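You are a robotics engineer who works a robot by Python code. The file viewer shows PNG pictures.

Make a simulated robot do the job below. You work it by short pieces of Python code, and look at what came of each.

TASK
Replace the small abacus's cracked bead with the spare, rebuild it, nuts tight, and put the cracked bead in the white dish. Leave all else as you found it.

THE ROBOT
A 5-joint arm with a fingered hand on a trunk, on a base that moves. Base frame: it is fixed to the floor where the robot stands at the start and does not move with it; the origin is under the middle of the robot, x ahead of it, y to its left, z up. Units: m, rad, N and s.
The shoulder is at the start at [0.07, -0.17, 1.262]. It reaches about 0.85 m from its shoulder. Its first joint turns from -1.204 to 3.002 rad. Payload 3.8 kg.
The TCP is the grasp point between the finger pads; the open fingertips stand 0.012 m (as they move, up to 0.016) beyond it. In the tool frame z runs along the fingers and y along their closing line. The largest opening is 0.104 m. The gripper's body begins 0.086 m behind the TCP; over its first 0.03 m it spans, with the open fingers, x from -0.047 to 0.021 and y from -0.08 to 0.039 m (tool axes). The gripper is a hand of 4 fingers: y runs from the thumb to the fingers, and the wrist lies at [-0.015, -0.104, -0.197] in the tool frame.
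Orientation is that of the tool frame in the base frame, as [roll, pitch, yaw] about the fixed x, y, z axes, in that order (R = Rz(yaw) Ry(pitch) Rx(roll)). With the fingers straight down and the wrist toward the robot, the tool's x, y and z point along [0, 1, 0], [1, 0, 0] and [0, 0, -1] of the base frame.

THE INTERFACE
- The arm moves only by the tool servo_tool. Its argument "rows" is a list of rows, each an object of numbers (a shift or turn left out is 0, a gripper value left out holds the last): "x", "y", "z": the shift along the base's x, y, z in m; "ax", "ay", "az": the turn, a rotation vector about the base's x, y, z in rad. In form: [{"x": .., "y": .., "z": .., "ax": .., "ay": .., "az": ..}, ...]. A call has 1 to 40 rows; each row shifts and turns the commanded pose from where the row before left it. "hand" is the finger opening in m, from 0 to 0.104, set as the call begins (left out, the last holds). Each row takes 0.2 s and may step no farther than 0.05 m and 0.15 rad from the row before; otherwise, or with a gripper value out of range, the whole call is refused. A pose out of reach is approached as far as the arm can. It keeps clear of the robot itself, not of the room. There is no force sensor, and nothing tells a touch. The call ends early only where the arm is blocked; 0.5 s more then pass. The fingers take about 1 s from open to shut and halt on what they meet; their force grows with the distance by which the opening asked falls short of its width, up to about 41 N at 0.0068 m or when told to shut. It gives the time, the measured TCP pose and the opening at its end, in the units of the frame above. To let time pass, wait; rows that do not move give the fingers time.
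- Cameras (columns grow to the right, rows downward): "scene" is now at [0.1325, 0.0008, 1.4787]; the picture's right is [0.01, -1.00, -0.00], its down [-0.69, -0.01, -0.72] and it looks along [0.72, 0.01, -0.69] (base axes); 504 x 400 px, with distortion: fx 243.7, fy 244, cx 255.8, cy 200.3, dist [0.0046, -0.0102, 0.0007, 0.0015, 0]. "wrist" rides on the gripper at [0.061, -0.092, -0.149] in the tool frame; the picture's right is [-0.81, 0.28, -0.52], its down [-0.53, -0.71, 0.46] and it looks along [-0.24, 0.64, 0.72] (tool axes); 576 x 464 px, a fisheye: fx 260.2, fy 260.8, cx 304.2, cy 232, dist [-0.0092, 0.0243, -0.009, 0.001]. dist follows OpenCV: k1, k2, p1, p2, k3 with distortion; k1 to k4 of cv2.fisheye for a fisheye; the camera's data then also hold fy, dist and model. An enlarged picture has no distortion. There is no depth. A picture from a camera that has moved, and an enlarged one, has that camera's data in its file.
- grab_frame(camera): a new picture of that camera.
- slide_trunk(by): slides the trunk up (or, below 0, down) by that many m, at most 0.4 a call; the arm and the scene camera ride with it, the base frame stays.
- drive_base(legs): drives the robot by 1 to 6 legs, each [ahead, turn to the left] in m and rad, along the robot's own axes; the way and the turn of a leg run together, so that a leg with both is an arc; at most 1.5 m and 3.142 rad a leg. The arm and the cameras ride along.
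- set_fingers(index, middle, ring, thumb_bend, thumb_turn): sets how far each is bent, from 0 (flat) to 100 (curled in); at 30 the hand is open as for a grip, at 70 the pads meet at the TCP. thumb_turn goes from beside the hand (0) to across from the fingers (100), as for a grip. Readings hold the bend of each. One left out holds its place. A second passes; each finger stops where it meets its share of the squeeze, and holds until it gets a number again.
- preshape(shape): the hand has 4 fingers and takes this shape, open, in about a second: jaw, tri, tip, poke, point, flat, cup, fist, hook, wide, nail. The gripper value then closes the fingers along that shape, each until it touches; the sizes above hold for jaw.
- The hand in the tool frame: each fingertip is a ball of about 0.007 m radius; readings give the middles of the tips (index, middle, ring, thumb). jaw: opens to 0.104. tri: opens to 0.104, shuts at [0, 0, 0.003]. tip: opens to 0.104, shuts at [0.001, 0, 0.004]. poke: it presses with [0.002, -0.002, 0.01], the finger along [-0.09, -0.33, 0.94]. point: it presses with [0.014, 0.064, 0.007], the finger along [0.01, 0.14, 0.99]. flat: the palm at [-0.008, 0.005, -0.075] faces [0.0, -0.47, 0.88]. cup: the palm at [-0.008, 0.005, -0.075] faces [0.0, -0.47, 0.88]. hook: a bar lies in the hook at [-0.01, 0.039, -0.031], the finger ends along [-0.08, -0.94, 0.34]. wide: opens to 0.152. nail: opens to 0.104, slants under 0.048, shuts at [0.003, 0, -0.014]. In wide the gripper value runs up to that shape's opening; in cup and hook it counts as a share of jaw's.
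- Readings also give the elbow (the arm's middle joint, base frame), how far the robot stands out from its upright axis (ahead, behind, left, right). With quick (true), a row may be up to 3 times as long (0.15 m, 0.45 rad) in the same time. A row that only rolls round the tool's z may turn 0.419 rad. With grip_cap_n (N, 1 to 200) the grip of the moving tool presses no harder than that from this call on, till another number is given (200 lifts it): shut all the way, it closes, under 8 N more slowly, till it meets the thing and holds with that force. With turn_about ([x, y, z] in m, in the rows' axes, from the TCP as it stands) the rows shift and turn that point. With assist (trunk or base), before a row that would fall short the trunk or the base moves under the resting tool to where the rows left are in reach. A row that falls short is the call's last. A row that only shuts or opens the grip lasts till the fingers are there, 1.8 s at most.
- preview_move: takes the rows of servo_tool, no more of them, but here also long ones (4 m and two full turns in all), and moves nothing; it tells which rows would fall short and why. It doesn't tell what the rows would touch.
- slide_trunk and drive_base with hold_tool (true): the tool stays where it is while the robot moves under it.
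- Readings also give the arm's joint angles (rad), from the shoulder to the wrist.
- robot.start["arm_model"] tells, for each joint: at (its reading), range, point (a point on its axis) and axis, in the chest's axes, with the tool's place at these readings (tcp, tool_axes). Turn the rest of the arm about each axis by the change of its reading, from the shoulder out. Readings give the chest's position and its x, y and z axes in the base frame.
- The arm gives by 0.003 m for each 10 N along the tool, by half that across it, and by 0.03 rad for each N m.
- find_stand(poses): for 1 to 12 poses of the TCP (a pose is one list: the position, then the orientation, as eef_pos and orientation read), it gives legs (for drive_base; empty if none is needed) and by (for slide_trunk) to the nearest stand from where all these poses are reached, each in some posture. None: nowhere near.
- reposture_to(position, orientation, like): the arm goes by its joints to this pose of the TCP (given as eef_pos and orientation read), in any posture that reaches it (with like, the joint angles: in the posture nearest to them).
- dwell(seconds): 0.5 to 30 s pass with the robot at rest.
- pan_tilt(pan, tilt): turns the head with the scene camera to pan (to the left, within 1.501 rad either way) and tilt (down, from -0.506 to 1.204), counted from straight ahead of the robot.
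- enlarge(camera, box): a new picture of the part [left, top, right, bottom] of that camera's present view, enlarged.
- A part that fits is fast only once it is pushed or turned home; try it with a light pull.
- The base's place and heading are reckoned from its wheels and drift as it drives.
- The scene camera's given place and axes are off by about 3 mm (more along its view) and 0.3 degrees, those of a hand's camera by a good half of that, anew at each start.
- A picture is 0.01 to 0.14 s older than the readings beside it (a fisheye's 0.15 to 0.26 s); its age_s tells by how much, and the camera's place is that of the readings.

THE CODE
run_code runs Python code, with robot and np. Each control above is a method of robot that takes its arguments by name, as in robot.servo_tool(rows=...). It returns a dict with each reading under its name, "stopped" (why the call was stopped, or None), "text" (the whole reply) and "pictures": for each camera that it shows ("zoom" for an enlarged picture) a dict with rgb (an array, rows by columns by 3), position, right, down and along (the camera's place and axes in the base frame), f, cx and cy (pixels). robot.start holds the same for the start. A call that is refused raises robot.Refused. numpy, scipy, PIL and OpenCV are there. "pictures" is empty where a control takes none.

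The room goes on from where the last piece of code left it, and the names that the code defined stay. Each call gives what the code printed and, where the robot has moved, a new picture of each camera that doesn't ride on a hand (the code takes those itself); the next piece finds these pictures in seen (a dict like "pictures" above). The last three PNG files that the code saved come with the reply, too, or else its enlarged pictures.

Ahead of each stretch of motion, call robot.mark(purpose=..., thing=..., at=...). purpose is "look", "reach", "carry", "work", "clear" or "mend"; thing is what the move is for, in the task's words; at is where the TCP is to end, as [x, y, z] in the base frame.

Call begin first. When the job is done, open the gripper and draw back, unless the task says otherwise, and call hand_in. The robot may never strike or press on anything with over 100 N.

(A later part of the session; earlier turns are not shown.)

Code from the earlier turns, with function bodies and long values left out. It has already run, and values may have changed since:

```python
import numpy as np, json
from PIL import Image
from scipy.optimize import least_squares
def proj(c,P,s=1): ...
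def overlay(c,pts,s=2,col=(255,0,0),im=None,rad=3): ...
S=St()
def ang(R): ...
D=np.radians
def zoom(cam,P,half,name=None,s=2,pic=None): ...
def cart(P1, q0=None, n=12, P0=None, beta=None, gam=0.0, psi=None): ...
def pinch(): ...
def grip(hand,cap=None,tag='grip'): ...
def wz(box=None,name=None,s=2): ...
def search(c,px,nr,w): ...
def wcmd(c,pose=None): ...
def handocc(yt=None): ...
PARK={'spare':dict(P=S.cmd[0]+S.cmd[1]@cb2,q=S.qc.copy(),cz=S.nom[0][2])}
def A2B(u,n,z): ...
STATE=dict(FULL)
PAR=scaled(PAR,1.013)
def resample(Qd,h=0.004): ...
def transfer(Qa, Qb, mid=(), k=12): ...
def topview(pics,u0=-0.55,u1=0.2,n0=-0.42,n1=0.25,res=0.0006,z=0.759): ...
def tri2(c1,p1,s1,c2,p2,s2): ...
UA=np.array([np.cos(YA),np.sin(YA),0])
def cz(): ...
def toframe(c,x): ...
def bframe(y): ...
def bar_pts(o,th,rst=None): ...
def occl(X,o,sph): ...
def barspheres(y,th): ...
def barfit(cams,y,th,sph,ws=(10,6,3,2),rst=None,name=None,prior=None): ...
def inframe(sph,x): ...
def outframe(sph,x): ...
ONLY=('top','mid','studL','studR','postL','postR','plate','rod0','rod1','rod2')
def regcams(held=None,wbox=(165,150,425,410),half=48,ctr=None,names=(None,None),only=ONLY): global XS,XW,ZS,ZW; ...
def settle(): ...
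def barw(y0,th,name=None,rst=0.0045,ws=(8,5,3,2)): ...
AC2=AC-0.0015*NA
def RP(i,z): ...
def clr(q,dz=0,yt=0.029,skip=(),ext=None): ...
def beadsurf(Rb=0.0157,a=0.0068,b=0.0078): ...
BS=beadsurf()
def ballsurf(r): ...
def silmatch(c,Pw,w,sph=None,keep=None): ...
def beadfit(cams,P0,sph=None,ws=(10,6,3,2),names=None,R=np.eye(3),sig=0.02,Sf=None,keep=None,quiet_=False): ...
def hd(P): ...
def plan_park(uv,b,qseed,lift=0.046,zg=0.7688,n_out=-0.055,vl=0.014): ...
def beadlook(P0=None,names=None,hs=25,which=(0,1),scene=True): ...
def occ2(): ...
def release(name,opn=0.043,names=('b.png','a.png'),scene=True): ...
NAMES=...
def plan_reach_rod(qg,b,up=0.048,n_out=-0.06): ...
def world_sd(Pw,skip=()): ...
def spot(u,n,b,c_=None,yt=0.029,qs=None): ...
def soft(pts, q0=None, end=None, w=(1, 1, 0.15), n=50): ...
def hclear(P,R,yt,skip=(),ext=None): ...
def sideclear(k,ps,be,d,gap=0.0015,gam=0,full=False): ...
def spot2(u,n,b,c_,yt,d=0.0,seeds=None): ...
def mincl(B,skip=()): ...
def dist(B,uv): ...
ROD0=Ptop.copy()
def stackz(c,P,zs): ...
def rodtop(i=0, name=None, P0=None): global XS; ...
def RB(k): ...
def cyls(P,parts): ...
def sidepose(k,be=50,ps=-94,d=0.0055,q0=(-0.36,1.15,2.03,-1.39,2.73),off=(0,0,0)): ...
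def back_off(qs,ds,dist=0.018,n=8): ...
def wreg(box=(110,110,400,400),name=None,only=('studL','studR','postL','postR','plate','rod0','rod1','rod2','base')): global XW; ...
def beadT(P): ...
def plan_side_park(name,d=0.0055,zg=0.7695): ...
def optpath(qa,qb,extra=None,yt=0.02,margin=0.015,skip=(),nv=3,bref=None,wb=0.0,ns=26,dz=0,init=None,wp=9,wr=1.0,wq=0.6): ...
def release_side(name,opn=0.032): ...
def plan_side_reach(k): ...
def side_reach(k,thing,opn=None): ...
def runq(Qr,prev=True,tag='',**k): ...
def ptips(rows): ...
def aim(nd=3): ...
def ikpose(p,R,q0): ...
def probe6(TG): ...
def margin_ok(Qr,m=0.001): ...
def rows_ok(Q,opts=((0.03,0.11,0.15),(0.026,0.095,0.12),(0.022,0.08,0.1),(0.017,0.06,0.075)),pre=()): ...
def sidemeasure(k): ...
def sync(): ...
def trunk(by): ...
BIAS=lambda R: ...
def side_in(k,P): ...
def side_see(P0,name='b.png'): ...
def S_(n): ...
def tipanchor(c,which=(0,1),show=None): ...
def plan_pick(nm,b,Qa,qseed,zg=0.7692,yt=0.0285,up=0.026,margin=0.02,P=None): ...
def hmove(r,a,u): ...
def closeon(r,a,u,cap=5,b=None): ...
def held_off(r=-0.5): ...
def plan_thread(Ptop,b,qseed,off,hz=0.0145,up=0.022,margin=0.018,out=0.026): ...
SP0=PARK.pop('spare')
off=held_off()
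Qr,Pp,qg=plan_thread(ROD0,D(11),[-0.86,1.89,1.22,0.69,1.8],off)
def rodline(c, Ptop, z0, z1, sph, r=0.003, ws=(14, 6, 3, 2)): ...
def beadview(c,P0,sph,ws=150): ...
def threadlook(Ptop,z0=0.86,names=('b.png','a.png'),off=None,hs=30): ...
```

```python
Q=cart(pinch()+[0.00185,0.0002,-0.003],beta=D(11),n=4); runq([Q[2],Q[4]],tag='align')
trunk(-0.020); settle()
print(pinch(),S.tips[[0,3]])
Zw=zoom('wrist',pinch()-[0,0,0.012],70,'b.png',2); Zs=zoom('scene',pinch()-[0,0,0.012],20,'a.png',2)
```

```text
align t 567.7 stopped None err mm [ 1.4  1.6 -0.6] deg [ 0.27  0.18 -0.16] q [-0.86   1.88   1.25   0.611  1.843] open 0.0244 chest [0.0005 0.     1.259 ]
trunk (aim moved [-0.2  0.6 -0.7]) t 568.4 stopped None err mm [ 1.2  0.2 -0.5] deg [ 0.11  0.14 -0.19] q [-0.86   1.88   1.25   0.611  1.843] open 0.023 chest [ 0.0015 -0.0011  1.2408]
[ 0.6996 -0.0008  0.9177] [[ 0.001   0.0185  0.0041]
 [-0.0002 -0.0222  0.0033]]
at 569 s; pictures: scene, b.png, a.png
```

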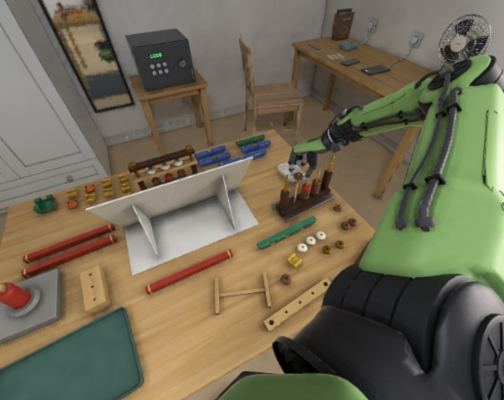

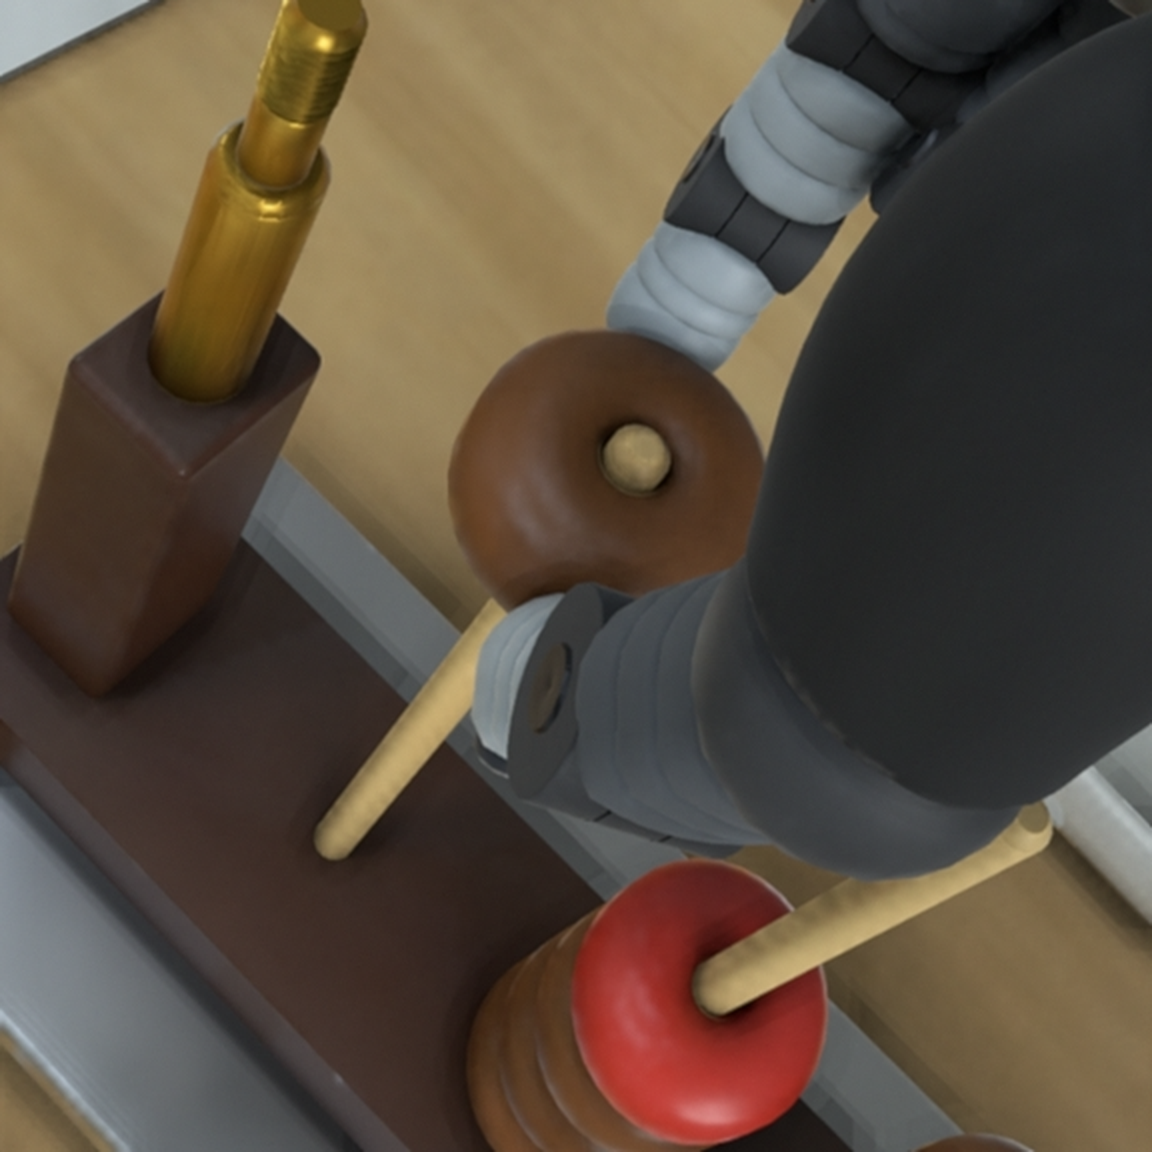

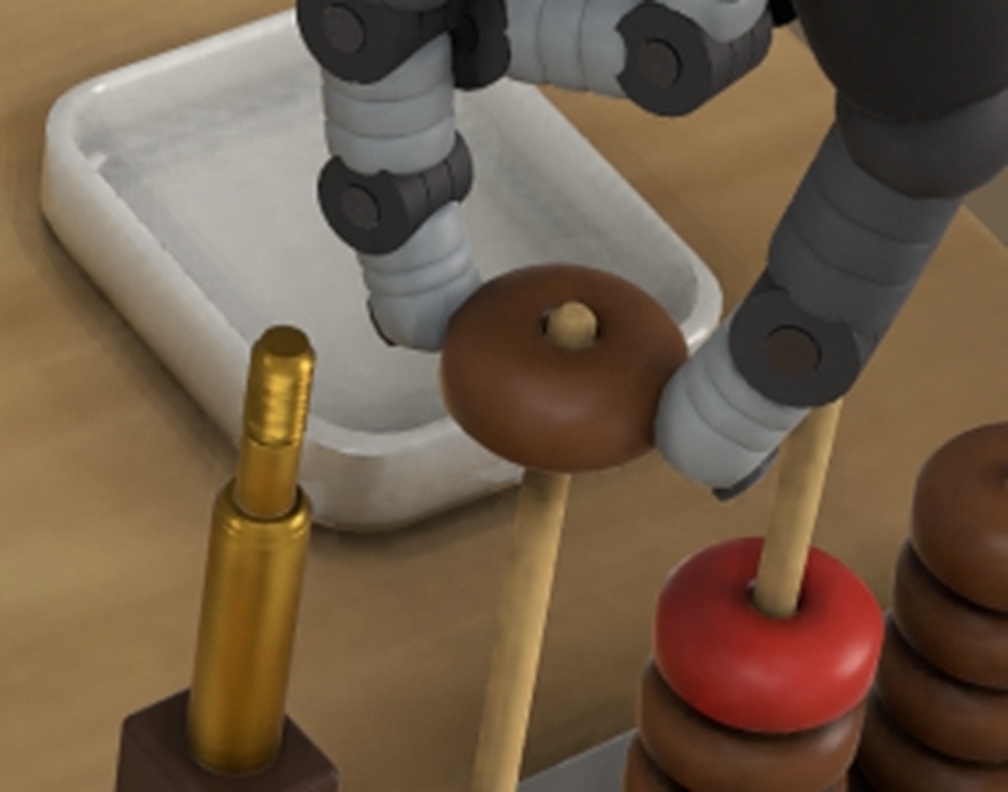

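```python
for z in (0.86,0.855,0.85,0.845): print(z,clr(S.qc,z-pinch()[2],0.0205),clr(S.qc,z-pinch()[2],0.026))
trunk(0.851-pinch()[2]); settle()
print(pinch(),S.tips[[0,3]])
Zw=zoom('wrist',pinch()+[0,0,0.005],100,'b.png',2); Zs=zoom('scene',pinch()+[0,0,0.01],36,'a.png',2)
```

```text
0.86 {'rod1': 4.2, 'rod0': 6.7, 'stack1': 19.5} {'rod1': 4.2, 'rod0': 6.7, 'stack1': 20.1}
0.855 {'rod1': 4.2, 'rod0': 5.9, 'stack1': 18.0} {'rod1': 4.2, 'rod0': 6.4, 'stack1': 18.5}
0.85 {'rod1': 4.2, 'rod0': 5.2, 'stack1': 16.9} {'rod1': 4.2, 'rod0': 5.5, 'stack1': 17.7}
0.845 {'rod1': 4.2, 'rod0': 4.6, 'stack1': 15.9} {'rod1': 4.2, 'rod0': 4.8, 'stack1': 16.9}
trunk (aim moved [ 0. -0.  0.]) t 570.4 stopped None err mm [ 0.3  0.3 -1. ] deg [ 0.11  0.14 -0.19] q [-0.86   1.88   1.251  0.609  1.845] open 0.0226 chest [-0.0009  0.0006  1.1745]
[ 0.6996 -0.0008  0.851 ] [[-0.0005  0.019   0.0057]
 [ 0.0019 -0.0221  0.0025]]
at 571 s; pictures: scene, b.png, a.png
```

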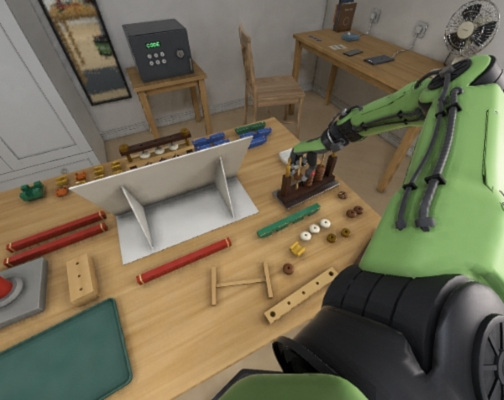

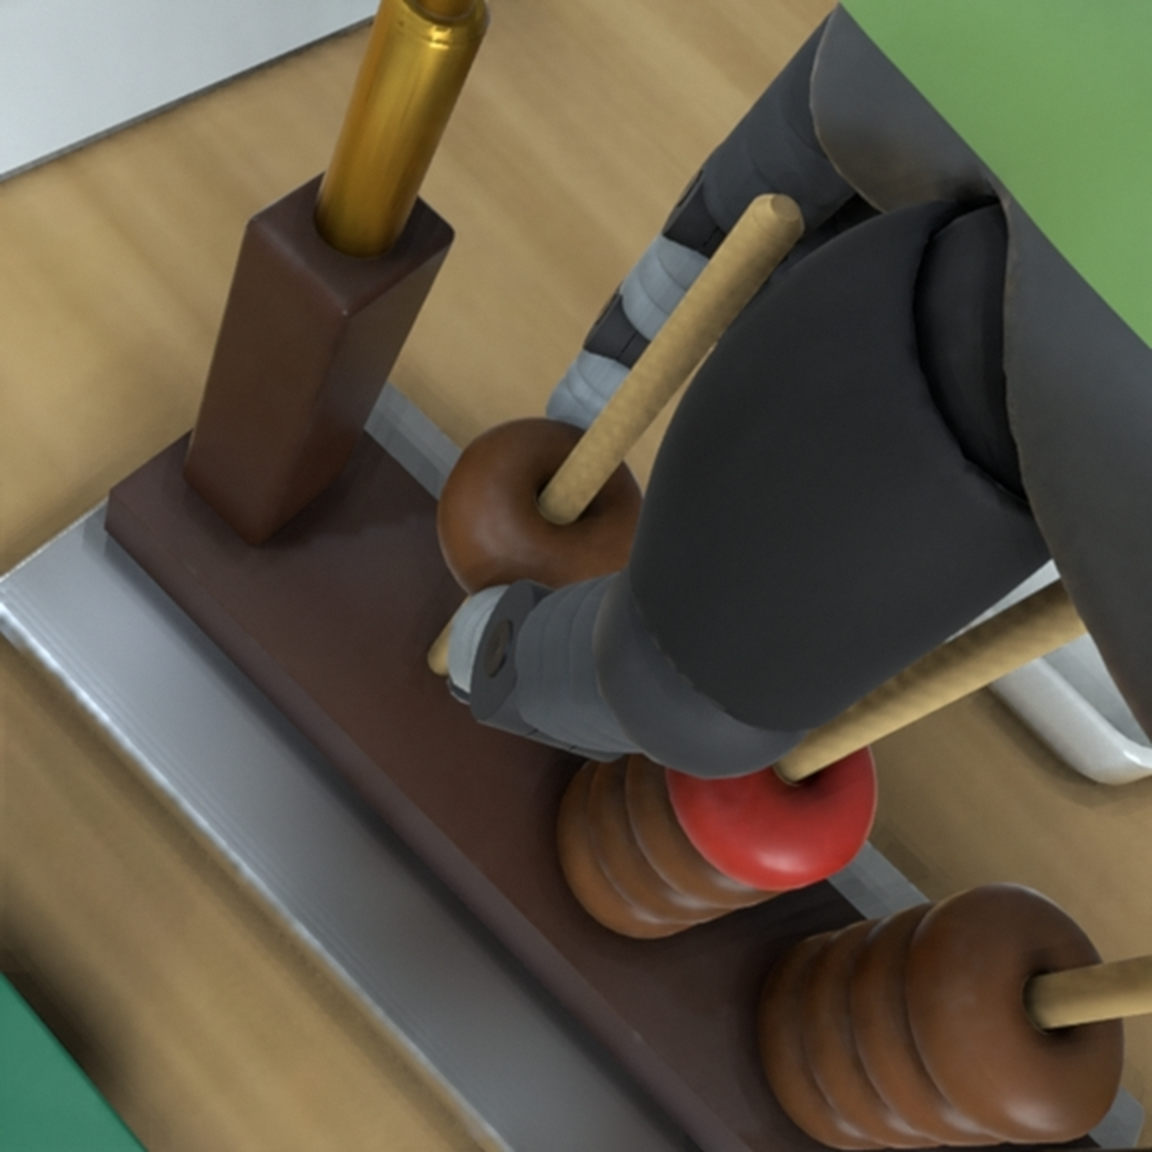

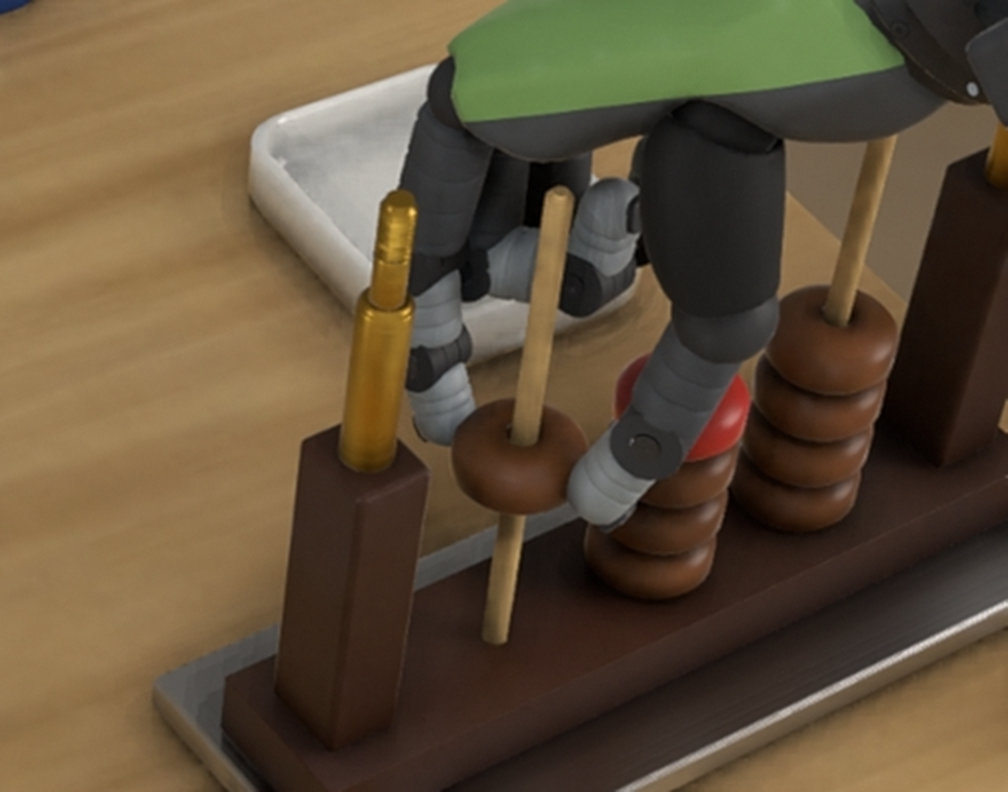

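```python
robot.mark(purpose='clear',thing=NAMES['spare'],at=np.r_[pinch()[:2],0.945].tolist())
CZ0=1.2593
grip(0.041); STATE['n0']=1
trunk(CZ0-cz()); print(pinch())
THR={'pin':pinch().copy(),'q':S.qc.copy(),'off':held_off()*0+off}
Zs=zoom('scene',RB(0)+[0,0,0.04],36,'a.png',2)
Qr,Pg,qg=plan_pick('b1',D(11),cart(pinch()+[0,0,0.012]),[-0.87,1.3,1.18,0.22,1.82],zg=0.7695,yt=0.0275)
```

```text
grip t 572.6 stopped None err mm [-0.2  1.  -0.6] deg [ 0.11  0.14 -0.19] q [-0.86   1.88   1.251  0.607  1.843] open 0.0382 chest [-0.0005  0.0006  1.1745]
[[-0.0002, 0.0271, 0.0049], [-0.0004, -0.0281, 0.0032]] [53.0, 93.0, 95.0, 55.0, 100.0]
trunk (aim moved [ 0.4  0.2 -0.4]) t 574.2 stopped None err mm [-0.2 -1.3 -1. ] deg [ 0.17  0.24 -0.19] q [-0.862  1.878  1.251  0.609  1.841] open 0.0383 chest [ 0.0012 -0.0007  1.2619]
[ 0.7    -0.0006  0.9374]
rows 13
[-0.04   0.003  0.95 ] [21. 14. -0.] [-0.85  1.88  1.2   0.7   1.88]
[ 0.017 -0.057  0.937] [14. 24. -1.] [-0.84  1.69  1.    0.94  1.91]
[ 0.053 -0.104  0.873] [ 4. 22.  1.] [-0.88  1.54  1.01  0.79  1.88]
[ 0.083 -0.152  0.807] [-8. 17.  0.] [-0.88  1.37  1.05  0.56  1.8 ]
[ 0.088 -0.161  0.769] [-19.  11.   0.] [-0.87  1.3   1.18  0.23  1.81]
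[ 0.088 -0.161  0.769] [-19.  11.   0.] [-0.87  1.3   1.18  0.23  1.81]
clearance {'table': (1.0, 123), 'p_b1': (4.3, 122), 'p_b2': (12.7, 123)} of 124
at 574 s; pictures: scene, a.png
```

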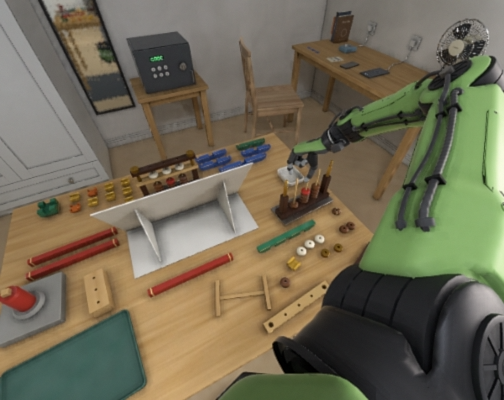

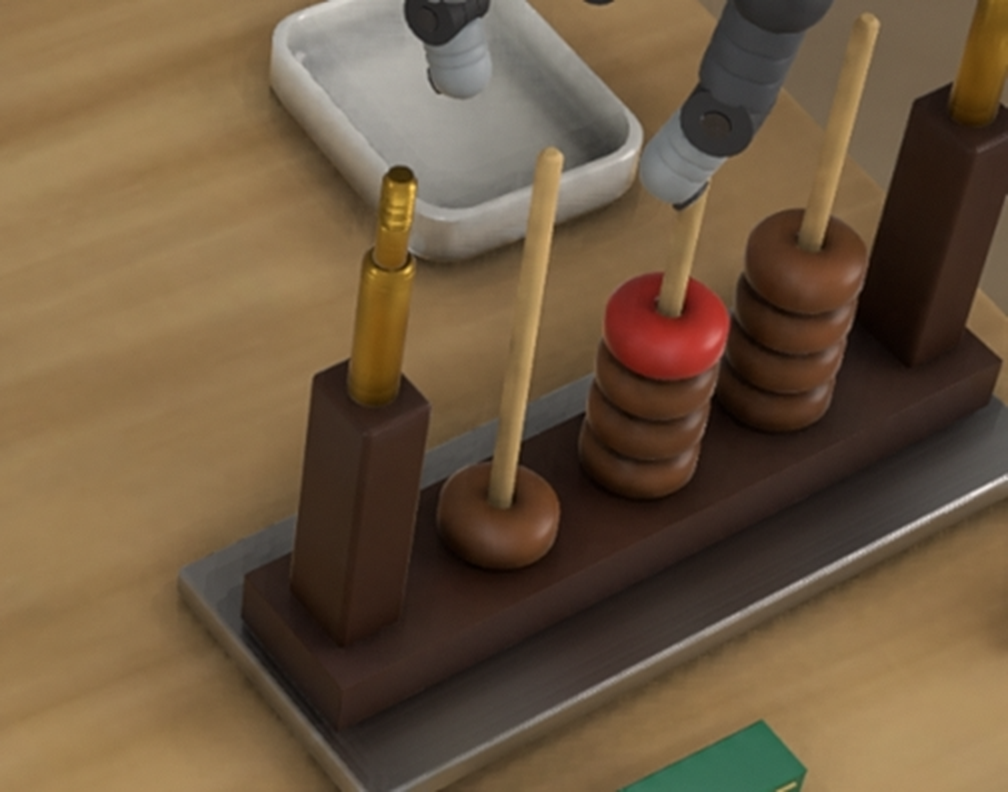

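```python
def picklook(names=('b.png',),zb=None):
    P0=pinch()-[0,0,0.0008]; c=wcmd(zoom('wrist',P0,65)); ho=occ2(); ho[:,3]-=0.001
    # the hand stays where it is: no shift of the occluders matters at these few mm
    n_,Pb,s,pts=beadview(c,P0,ho,ws=30); v=Pb-c['position']; zb=P0[2] if zb is None else zb; Pb=Pb+v*(zb-Pb[2])/v[2]
    if names: Image.fromarray(overlay(c,pts,2,(0,255,0),rad=2)).save(names[0])
    print('bead pts',n_,'size',round(s,3),'from pinch (right,along,up)',hd(Pb)); return Pb
robot.mark(purpose='reach',thing=NAMES['b1'],at=Pg.tolist())
runq(Qr,tag='to b1'); settle()
P=picklook(); Zs=zoom('scene',pinch(),22,'a.png',2)
```

```text
to b1 t 577.3 stopped None err mm [ 1.1 -0.4 -0.9] deg [ 0.23  0.36 -0.11] q [-0.878  1.304  1.173  0.237  1.822] open 0.0381 chest [ 0.0005 -0.0002  1.2596]
bead pts 48 size -0.023 from pinch (right,along,up) [-0.6  1.5 -0.8]
at 578 s; pictures: scene, b.png, a.png
```

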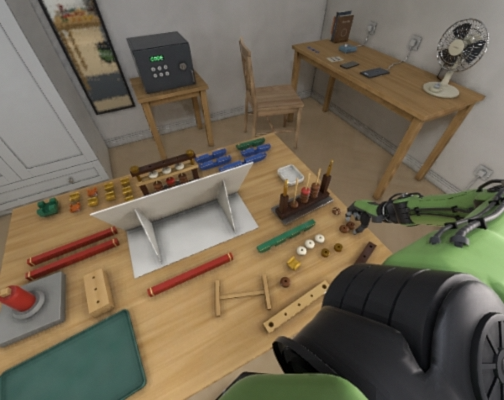

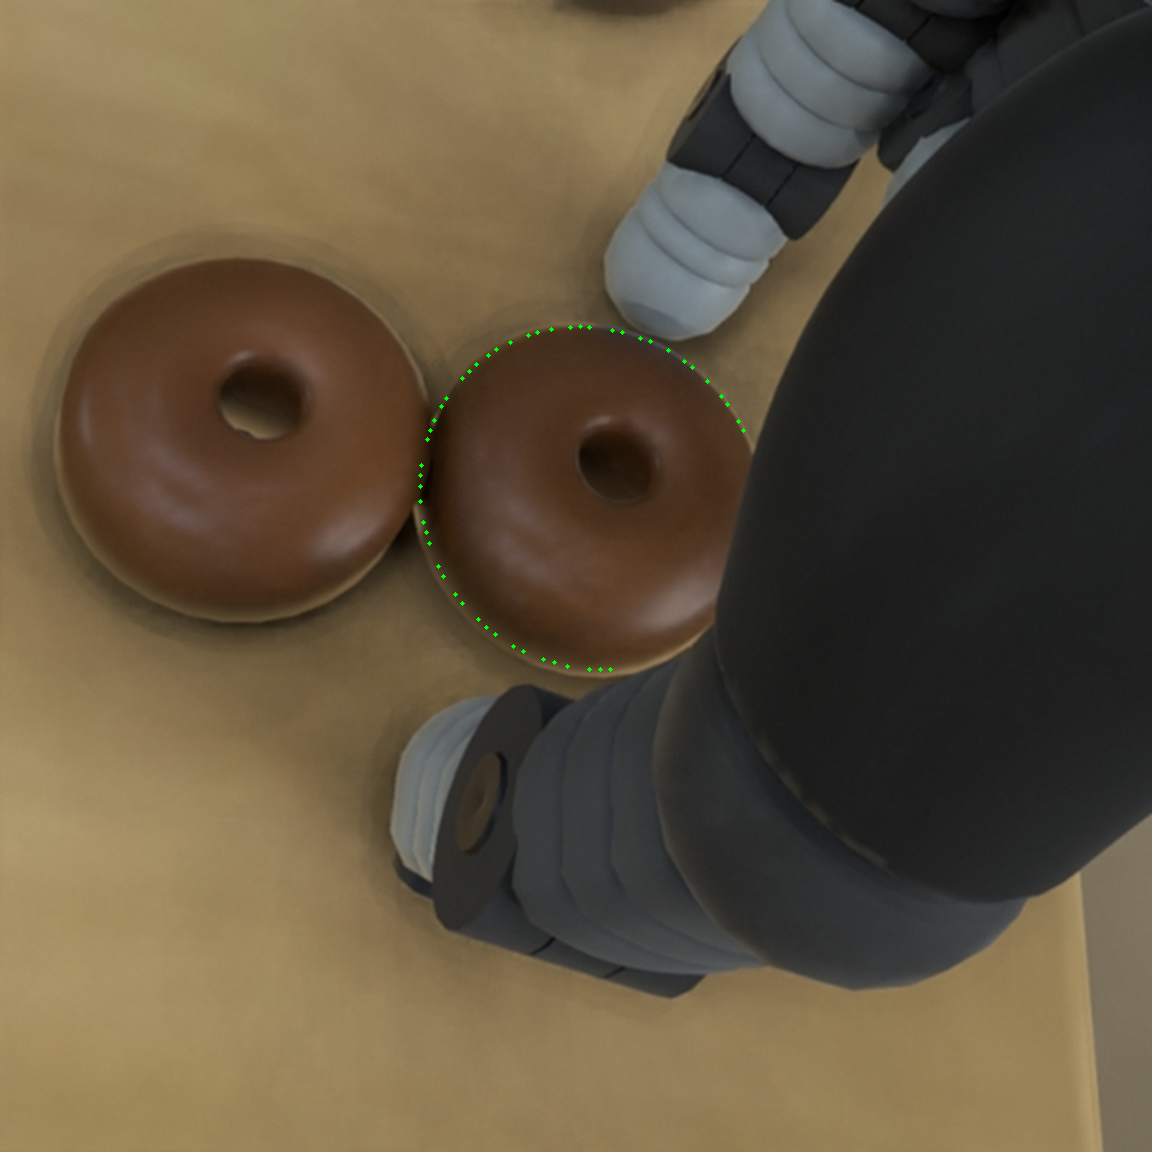

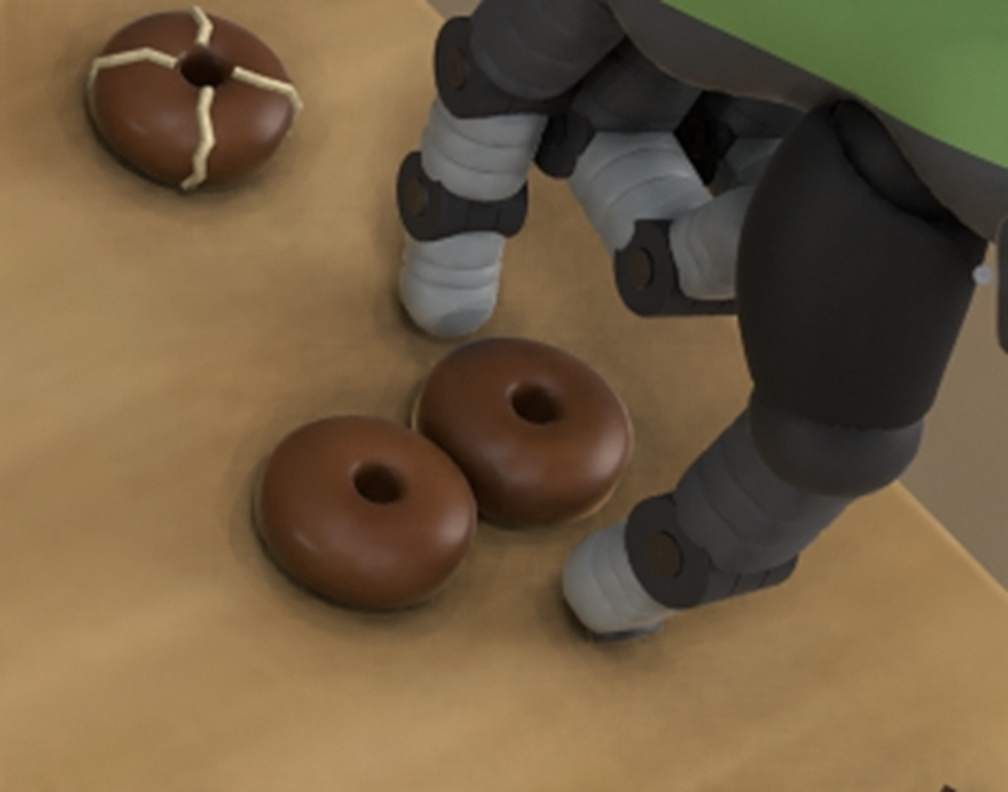

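```python
def take(nm,cap=5):
    grip(0,cap); settle(); Pb=picklook(zb=pinch()[2]-0.0005); off=S.cmd[1].T@(Pb-S.cmd[0]); print('off',(off*1000).round(1),'tips',S.tips[[0,3],1]); GONE[nm]=PARK.pop(nm); return off
GONE={'spare':SP0}
ROD0c=ROD0+[0.00065,0.0012,0]
off=take('b1')
Qr,Pp,qg=plan_thread(ROD0c,D(11),[-0.86,1.89,1.22,0.69,1.8],off,hz=0.0135)
```

```text
grip t 579.1 stopped None err mm [ 0.9 -0.2 -0.8] deg [0.23 0.36 0.12] q [-0.88   1.306  1.173  0.239  1.82 ] open 0.0226 chest [ 0.0005 -0.0002  1.2597]
[[-0.0002, 0.0199, 0.0035], [0.0002, -0.0213, 0.0026]] [59.0, 96.0, 98.0, 61.0, 100.0]
bead pts 39 size -0.017 from pinch (right,along,up) [-0.4 -0.2 -0.5]
off [ 0.5 -0.7  4.1] tips [ 0.0202 -0.0213]
rows 13
[ 0.088 -0.161  0.775] [-16.  12.   0.] [-0.87  1.31  1.14  0.31  1.79]
[ 0.069 -0.133  0.826] [-1. 17. -1.] [-0.88  1.43  1.06  0.62  1.77]
[ 0.031 -0.085  0.884] [12. 19. -2.] [-0.87  1.59  1.06  0.79  1.77]
[-0.008 -0.035  0.94 ] [22. 18. -3.] [-0.83  1.74  1.1   0.86  1.78]
[-0.043  0.003  0.94 ] [23. 11.  0.] [-0.86  1.89  1.24  0.64  1.83]
[-0.043  0.003  0.94 ] [23. 11.  0.] [-0.86  1.89  1.24  0.64  1.83]
clearance {'rod0': (8.9, 112), 'table': (1.0, 0), 'p_b2': (-0.4, 0)} of 113
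at 580 s; pictures: scene, b.png
```

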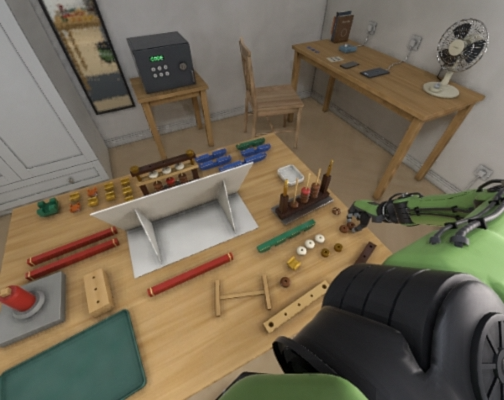

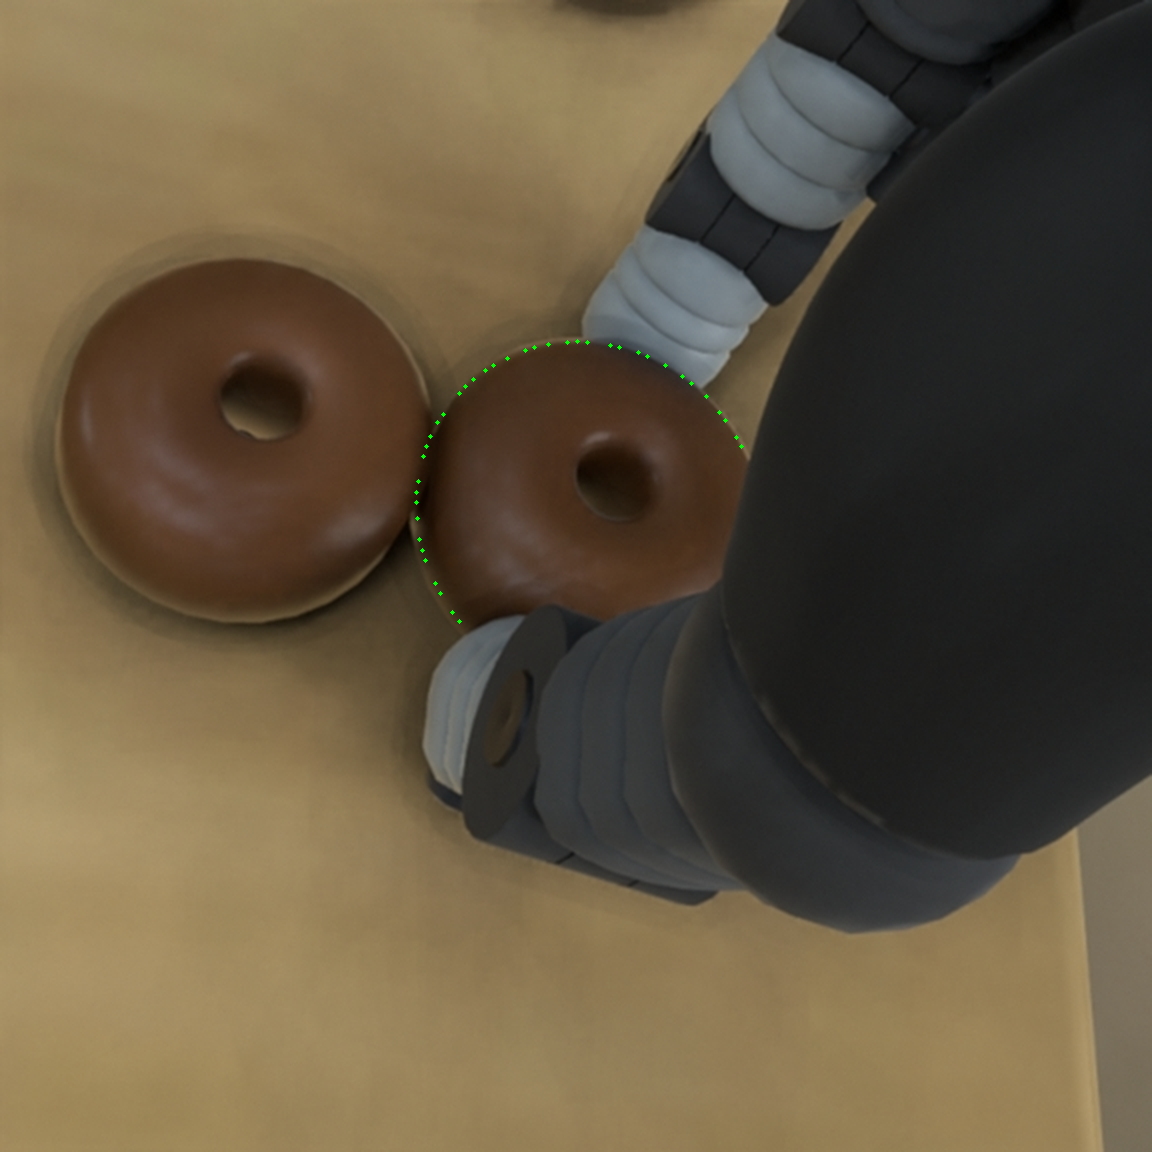

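```python
robot.mark(purpose='carry',thing=NAMES['b1'],at=np.r_[Pp[:2],0.85].tolist())
runq(Qr,tag='over rod'); settle()
d=threadlook(ROD0c,0.815,off=off)
```

```text
over rod t 582.7 stopped None err mm [ 0.3  0.5 -0.7] deg [0.13 0.45 0.11] q [-0.862  1.885  1.232  0.651  1.827] open 0.0216 chest [0.0008 0.0002 1.2597]
bead 40 pts size -0.000 shift [ 0.2 -0.5 -0.1]; rod 53 pts off -1.2 lean -0.87 r 3.00; bead-rod 1.68 along [ 0.7  -0.71]
bead 54 pts size -0.012 shift [-2.1 -3.9 -2. ]; rod 66 pts off 2.0 lean -1.13 r 3.03; bead-rod 2.12 along [-0.09 -1.  ]
bead from rod, base mm [ 0.23 -2.14]
at 583 s; pictures: scene, b.png, a.png
```

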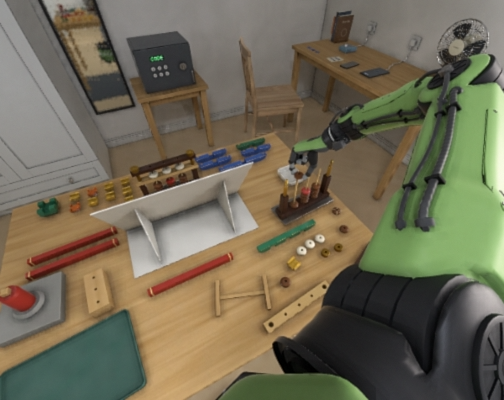

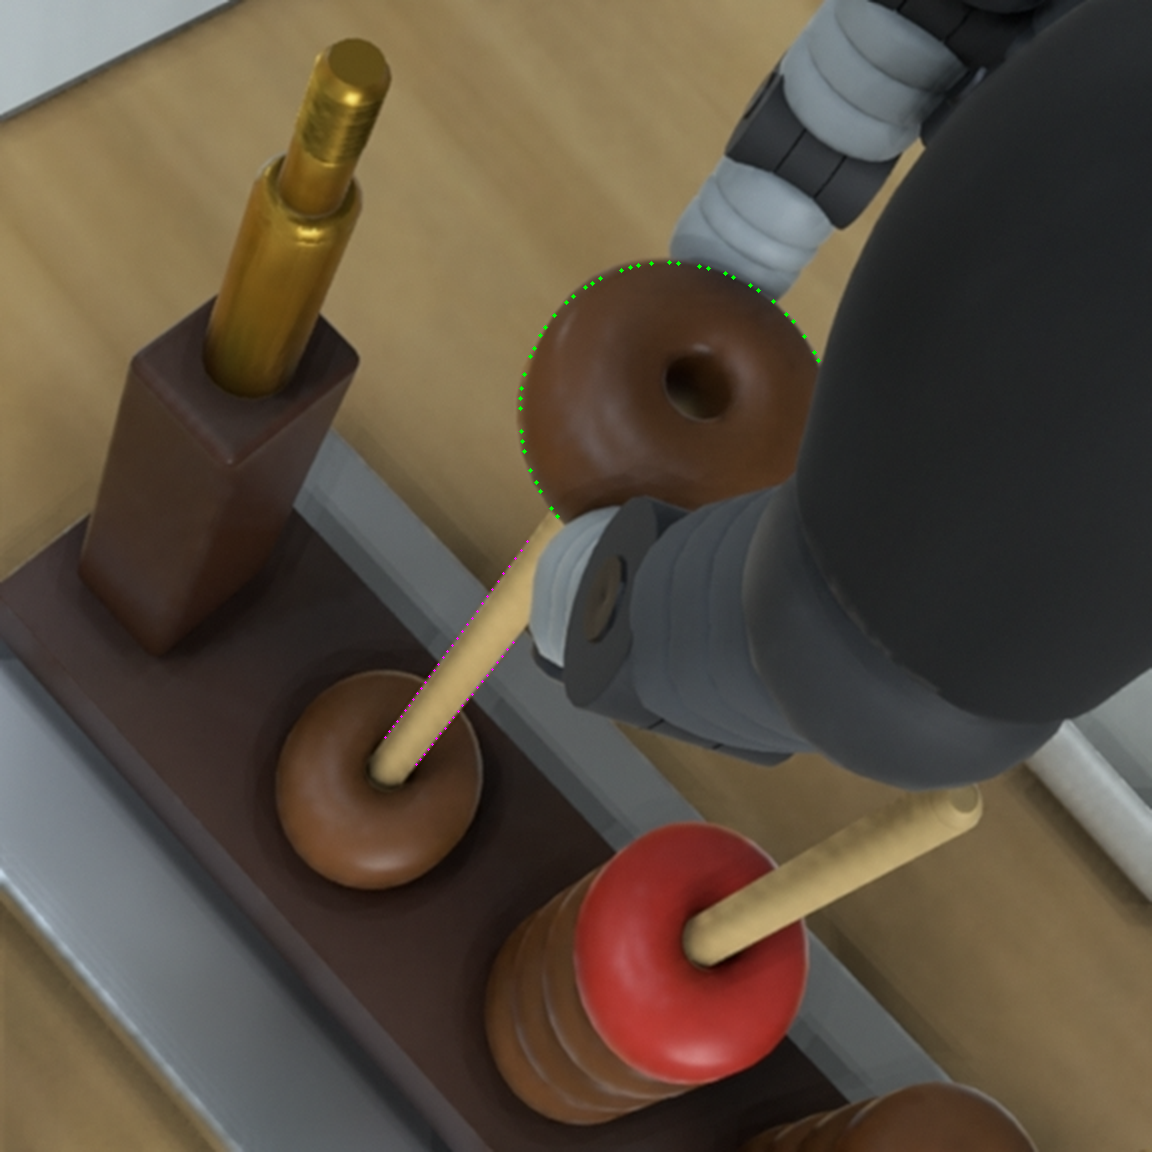

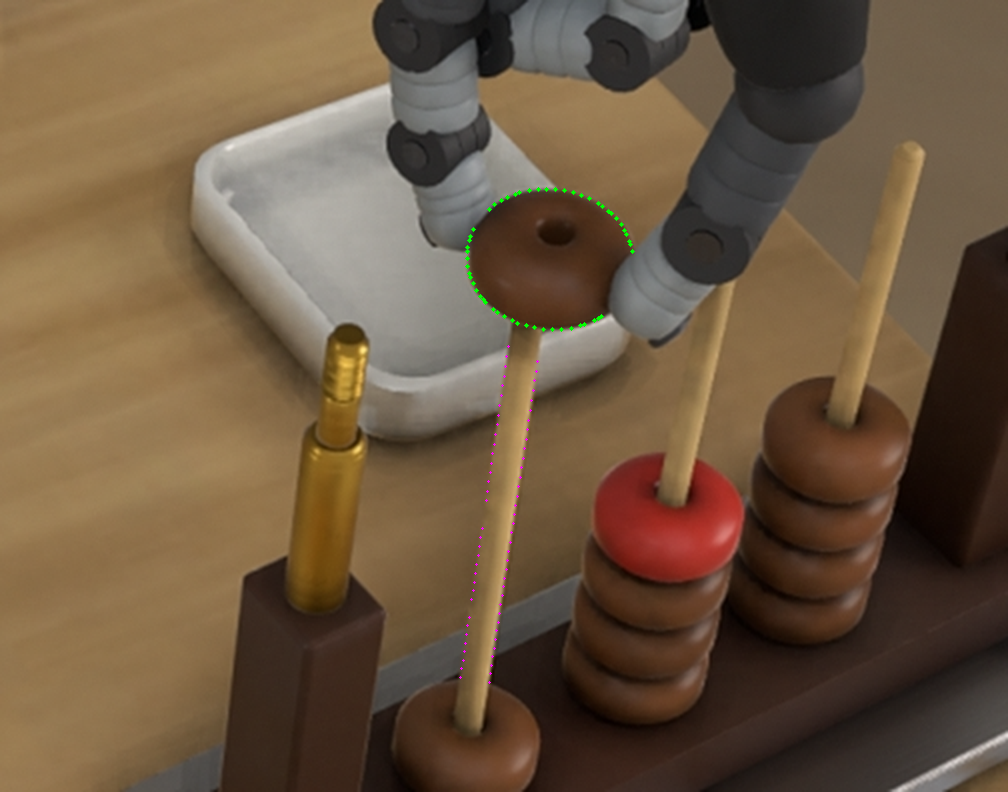

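```python
def leans(z0s=(0.815,0.86,0.86),names=(None,None),z1=0.919):
    cams=[wcmd(wz([150,150,450,450])),zoom('scene',A2B(0,0,-0.05),46)]; out=[]
    sph=np.r_[handocc(),[[*pinch(),0.02]]]
    for c,nm in zip(cams,names):
        pts=[]; row=[]
        for i in range(3):
            lat,(n_,x,rp)=rodline(c,RP(i,0.9263),z0s[i],z1,sph); pts.append(rp); row.append((lat,x,n_))
            print(f'  rod{i} n {n_} top off {x[0]*1000:.1f} lean {np.degrees(x[1]):.2f} base off {(x[0]-0.135*x[1])*1000:.1f} r {x[2]*1000:.2f} lat {lat[:2].round(2)}')
        for s in (-1,1):
            lat,(n_,x,rp)=rodline(c,np.r_[(AC2+s*0.0925*UA)[:2],0.9263],0.882,0.908,sph,r=0.0062); pts.append(rp)
            print(f'  stud{s} n {n_} off at 0.895 {(x[0]-0.0313*x[1])*1000:.1f} lean {np.degrees(x[1]):.2f} r {x[2]*1000:.2f}')
        if nm: Image.fromarray(overlay(c,np.concatenate(pts),2,(255,0,255),rad=1)).save(nm)
        out.append(row)
    return out
o=leans(names=('b.png','a.png')); print(PAR)
```

```text
rod0 n 53 top off -1.8 lean -0.78 base off 0.1 r 3.01 lat [ 0.7  -0.72]
  rod1 n 60 top off -0.8 lean -0.19 base off -0.4 r 3.11 lat [ 0.3  -0.95]
  rod2 n 63 top off -1.2 lean -0.19 base off -0.8 r 3.03 lat [-0.04 -1.  ]
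  stud-1 n 73 off at 0.895 0.3 lean -0.67 r 5.92
  stud1 n 55 off at 0.895 -1.1 lean 0.11 r 5.87
  rod0 n 68 top off 2.3 lean -0.86 base off 4.3 r 1.34 lat [-0.09 -1.  ]
  rod1 n 37 top off 3.7 lean -0.01 base off 3.7 r 2.93 lat [-0.14 -0.99]
  rod2 n 64 top off 4.0 lean -0.04 base off 4.0 r 2.97 lat [-0.19 -0.98]
  stud-1 n 80 off at 0.895 2.1 lean -0.12 r 6.00
  stud1 n 74 off at 0.895 4.3 lean -0.74 r 5.67
{'L': 0.10972211253102139, 'W': 0.012785696596339807, 'us': 0.0937025, 'ur': 0.0458916706921925, 'tt': 0.012059815942510483, 'zm1': -0.04384548461146285, 'tm': 0.012563359519707924, 'zb': -0.13773146116826, 'Lb': 0.1096844070941572, 'Wb': 0.02146390523964036, 'zp': -0.15564878421683234, 'Lp': 0.11353870429703407, 'Wp': 0.043399414982847384, 'pu': 0.009165851529175687, 'pn': 0.011457566777902727, 'rs': 0.005809234781307197, 'rr': 0.0028521020182920216, 'rh': 0.0038, 'rn': 0.013068283048957687, 'hn': 0.01186897369096738}
at 583 s; pictures: b.png, a.png
```

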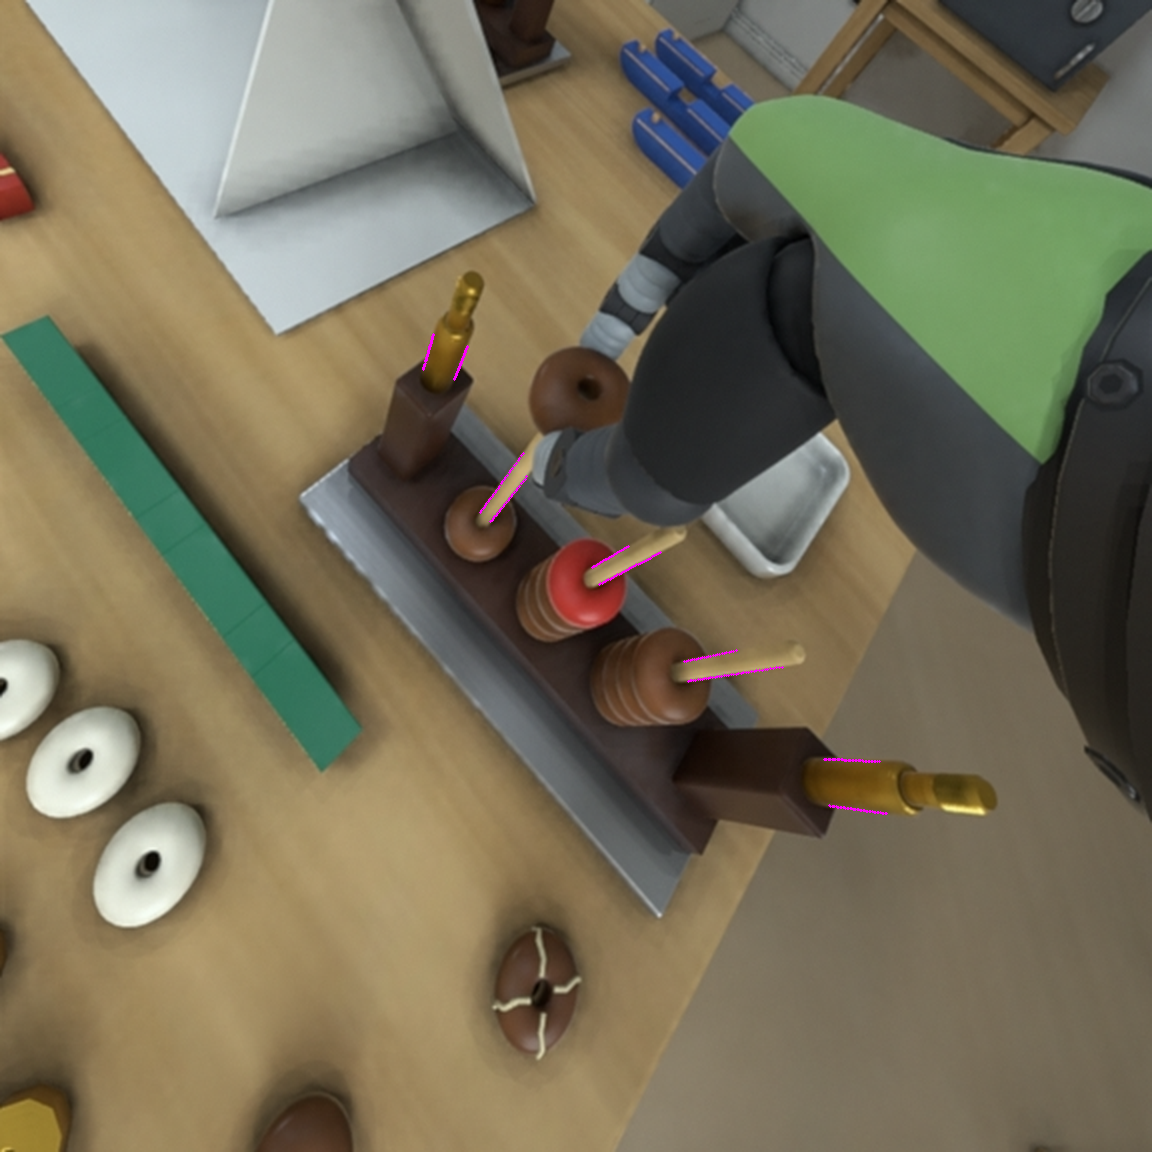

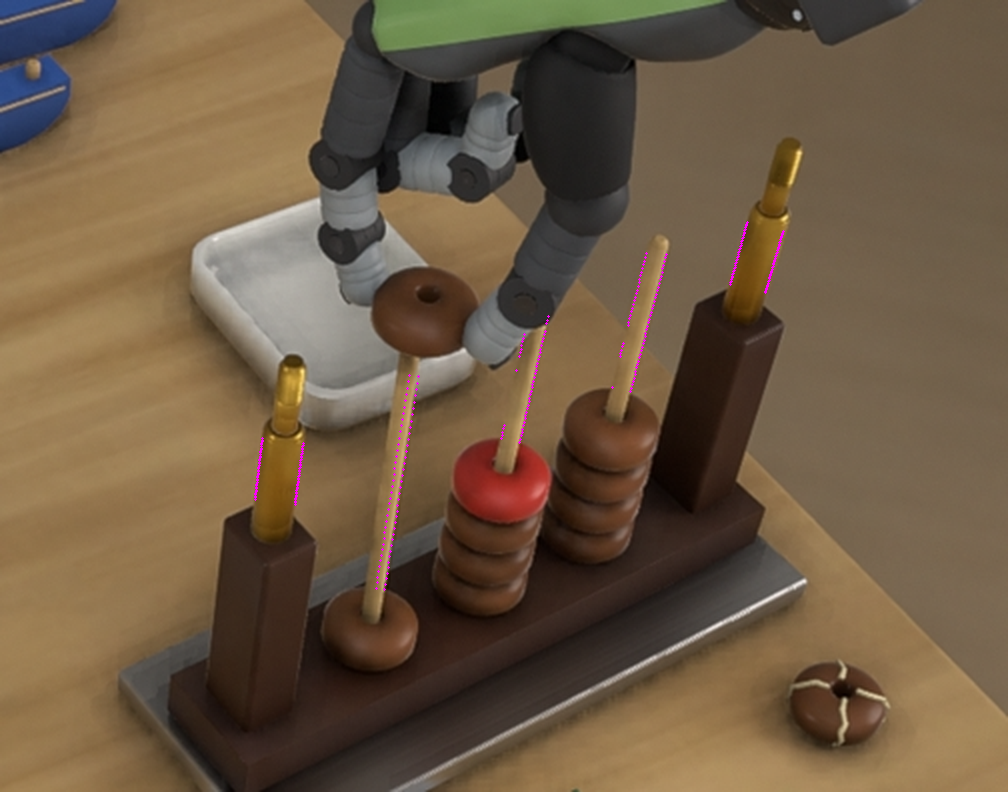

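```python
def nudge(dx,dy,dz,b=None,n=2,**k):
    b=ang(S.cmd[1])[1] if b is None else b
    Q=cart(pinch()+np.array([dx,dy,dz])/1000,beta=b,n=n); return runq(list(Q[1:]),tag='nudge',**k)
P_up=pinch()+[-0.0004,0,0]
nudge(-0.2,1.6,-3,D(11))
trunk(-0.020); settle()
print(pinch(),S.tips[[0,3]],P_up)
Zs=zoom('scene',pinch()-[0,0,0.012],20,'a.png',2)
```

```text
nudge t 584.0 stopped None err mm [0.4 0.2 0.4] deg [0.22 0.47 0.2 ] q [-0.86   1.881  1.246  0.623  1.843] open 0.0216 chest [ 0.0006 -0.0002  1.2598]
trunk (aim moved [ 0.5  0.4 -0.2]) t 584.9 stopped None err mm [-1.  -0.1  0.6] deg [0.16 0.37 0.2 ] q [-0.862  1.881  1.248  0.618  1.841] open 0.0216 chest [-0.0008 -0.0013  1.239 ]
[0.699  0.0001 0.9172] [[-0.0001  0.0202  0.0046]
 [ 0.0002 -0.0213  0.0026]] [ 0.6983 -0.0019  0.9403]
at 585 s; pictures: scene, a.png
```

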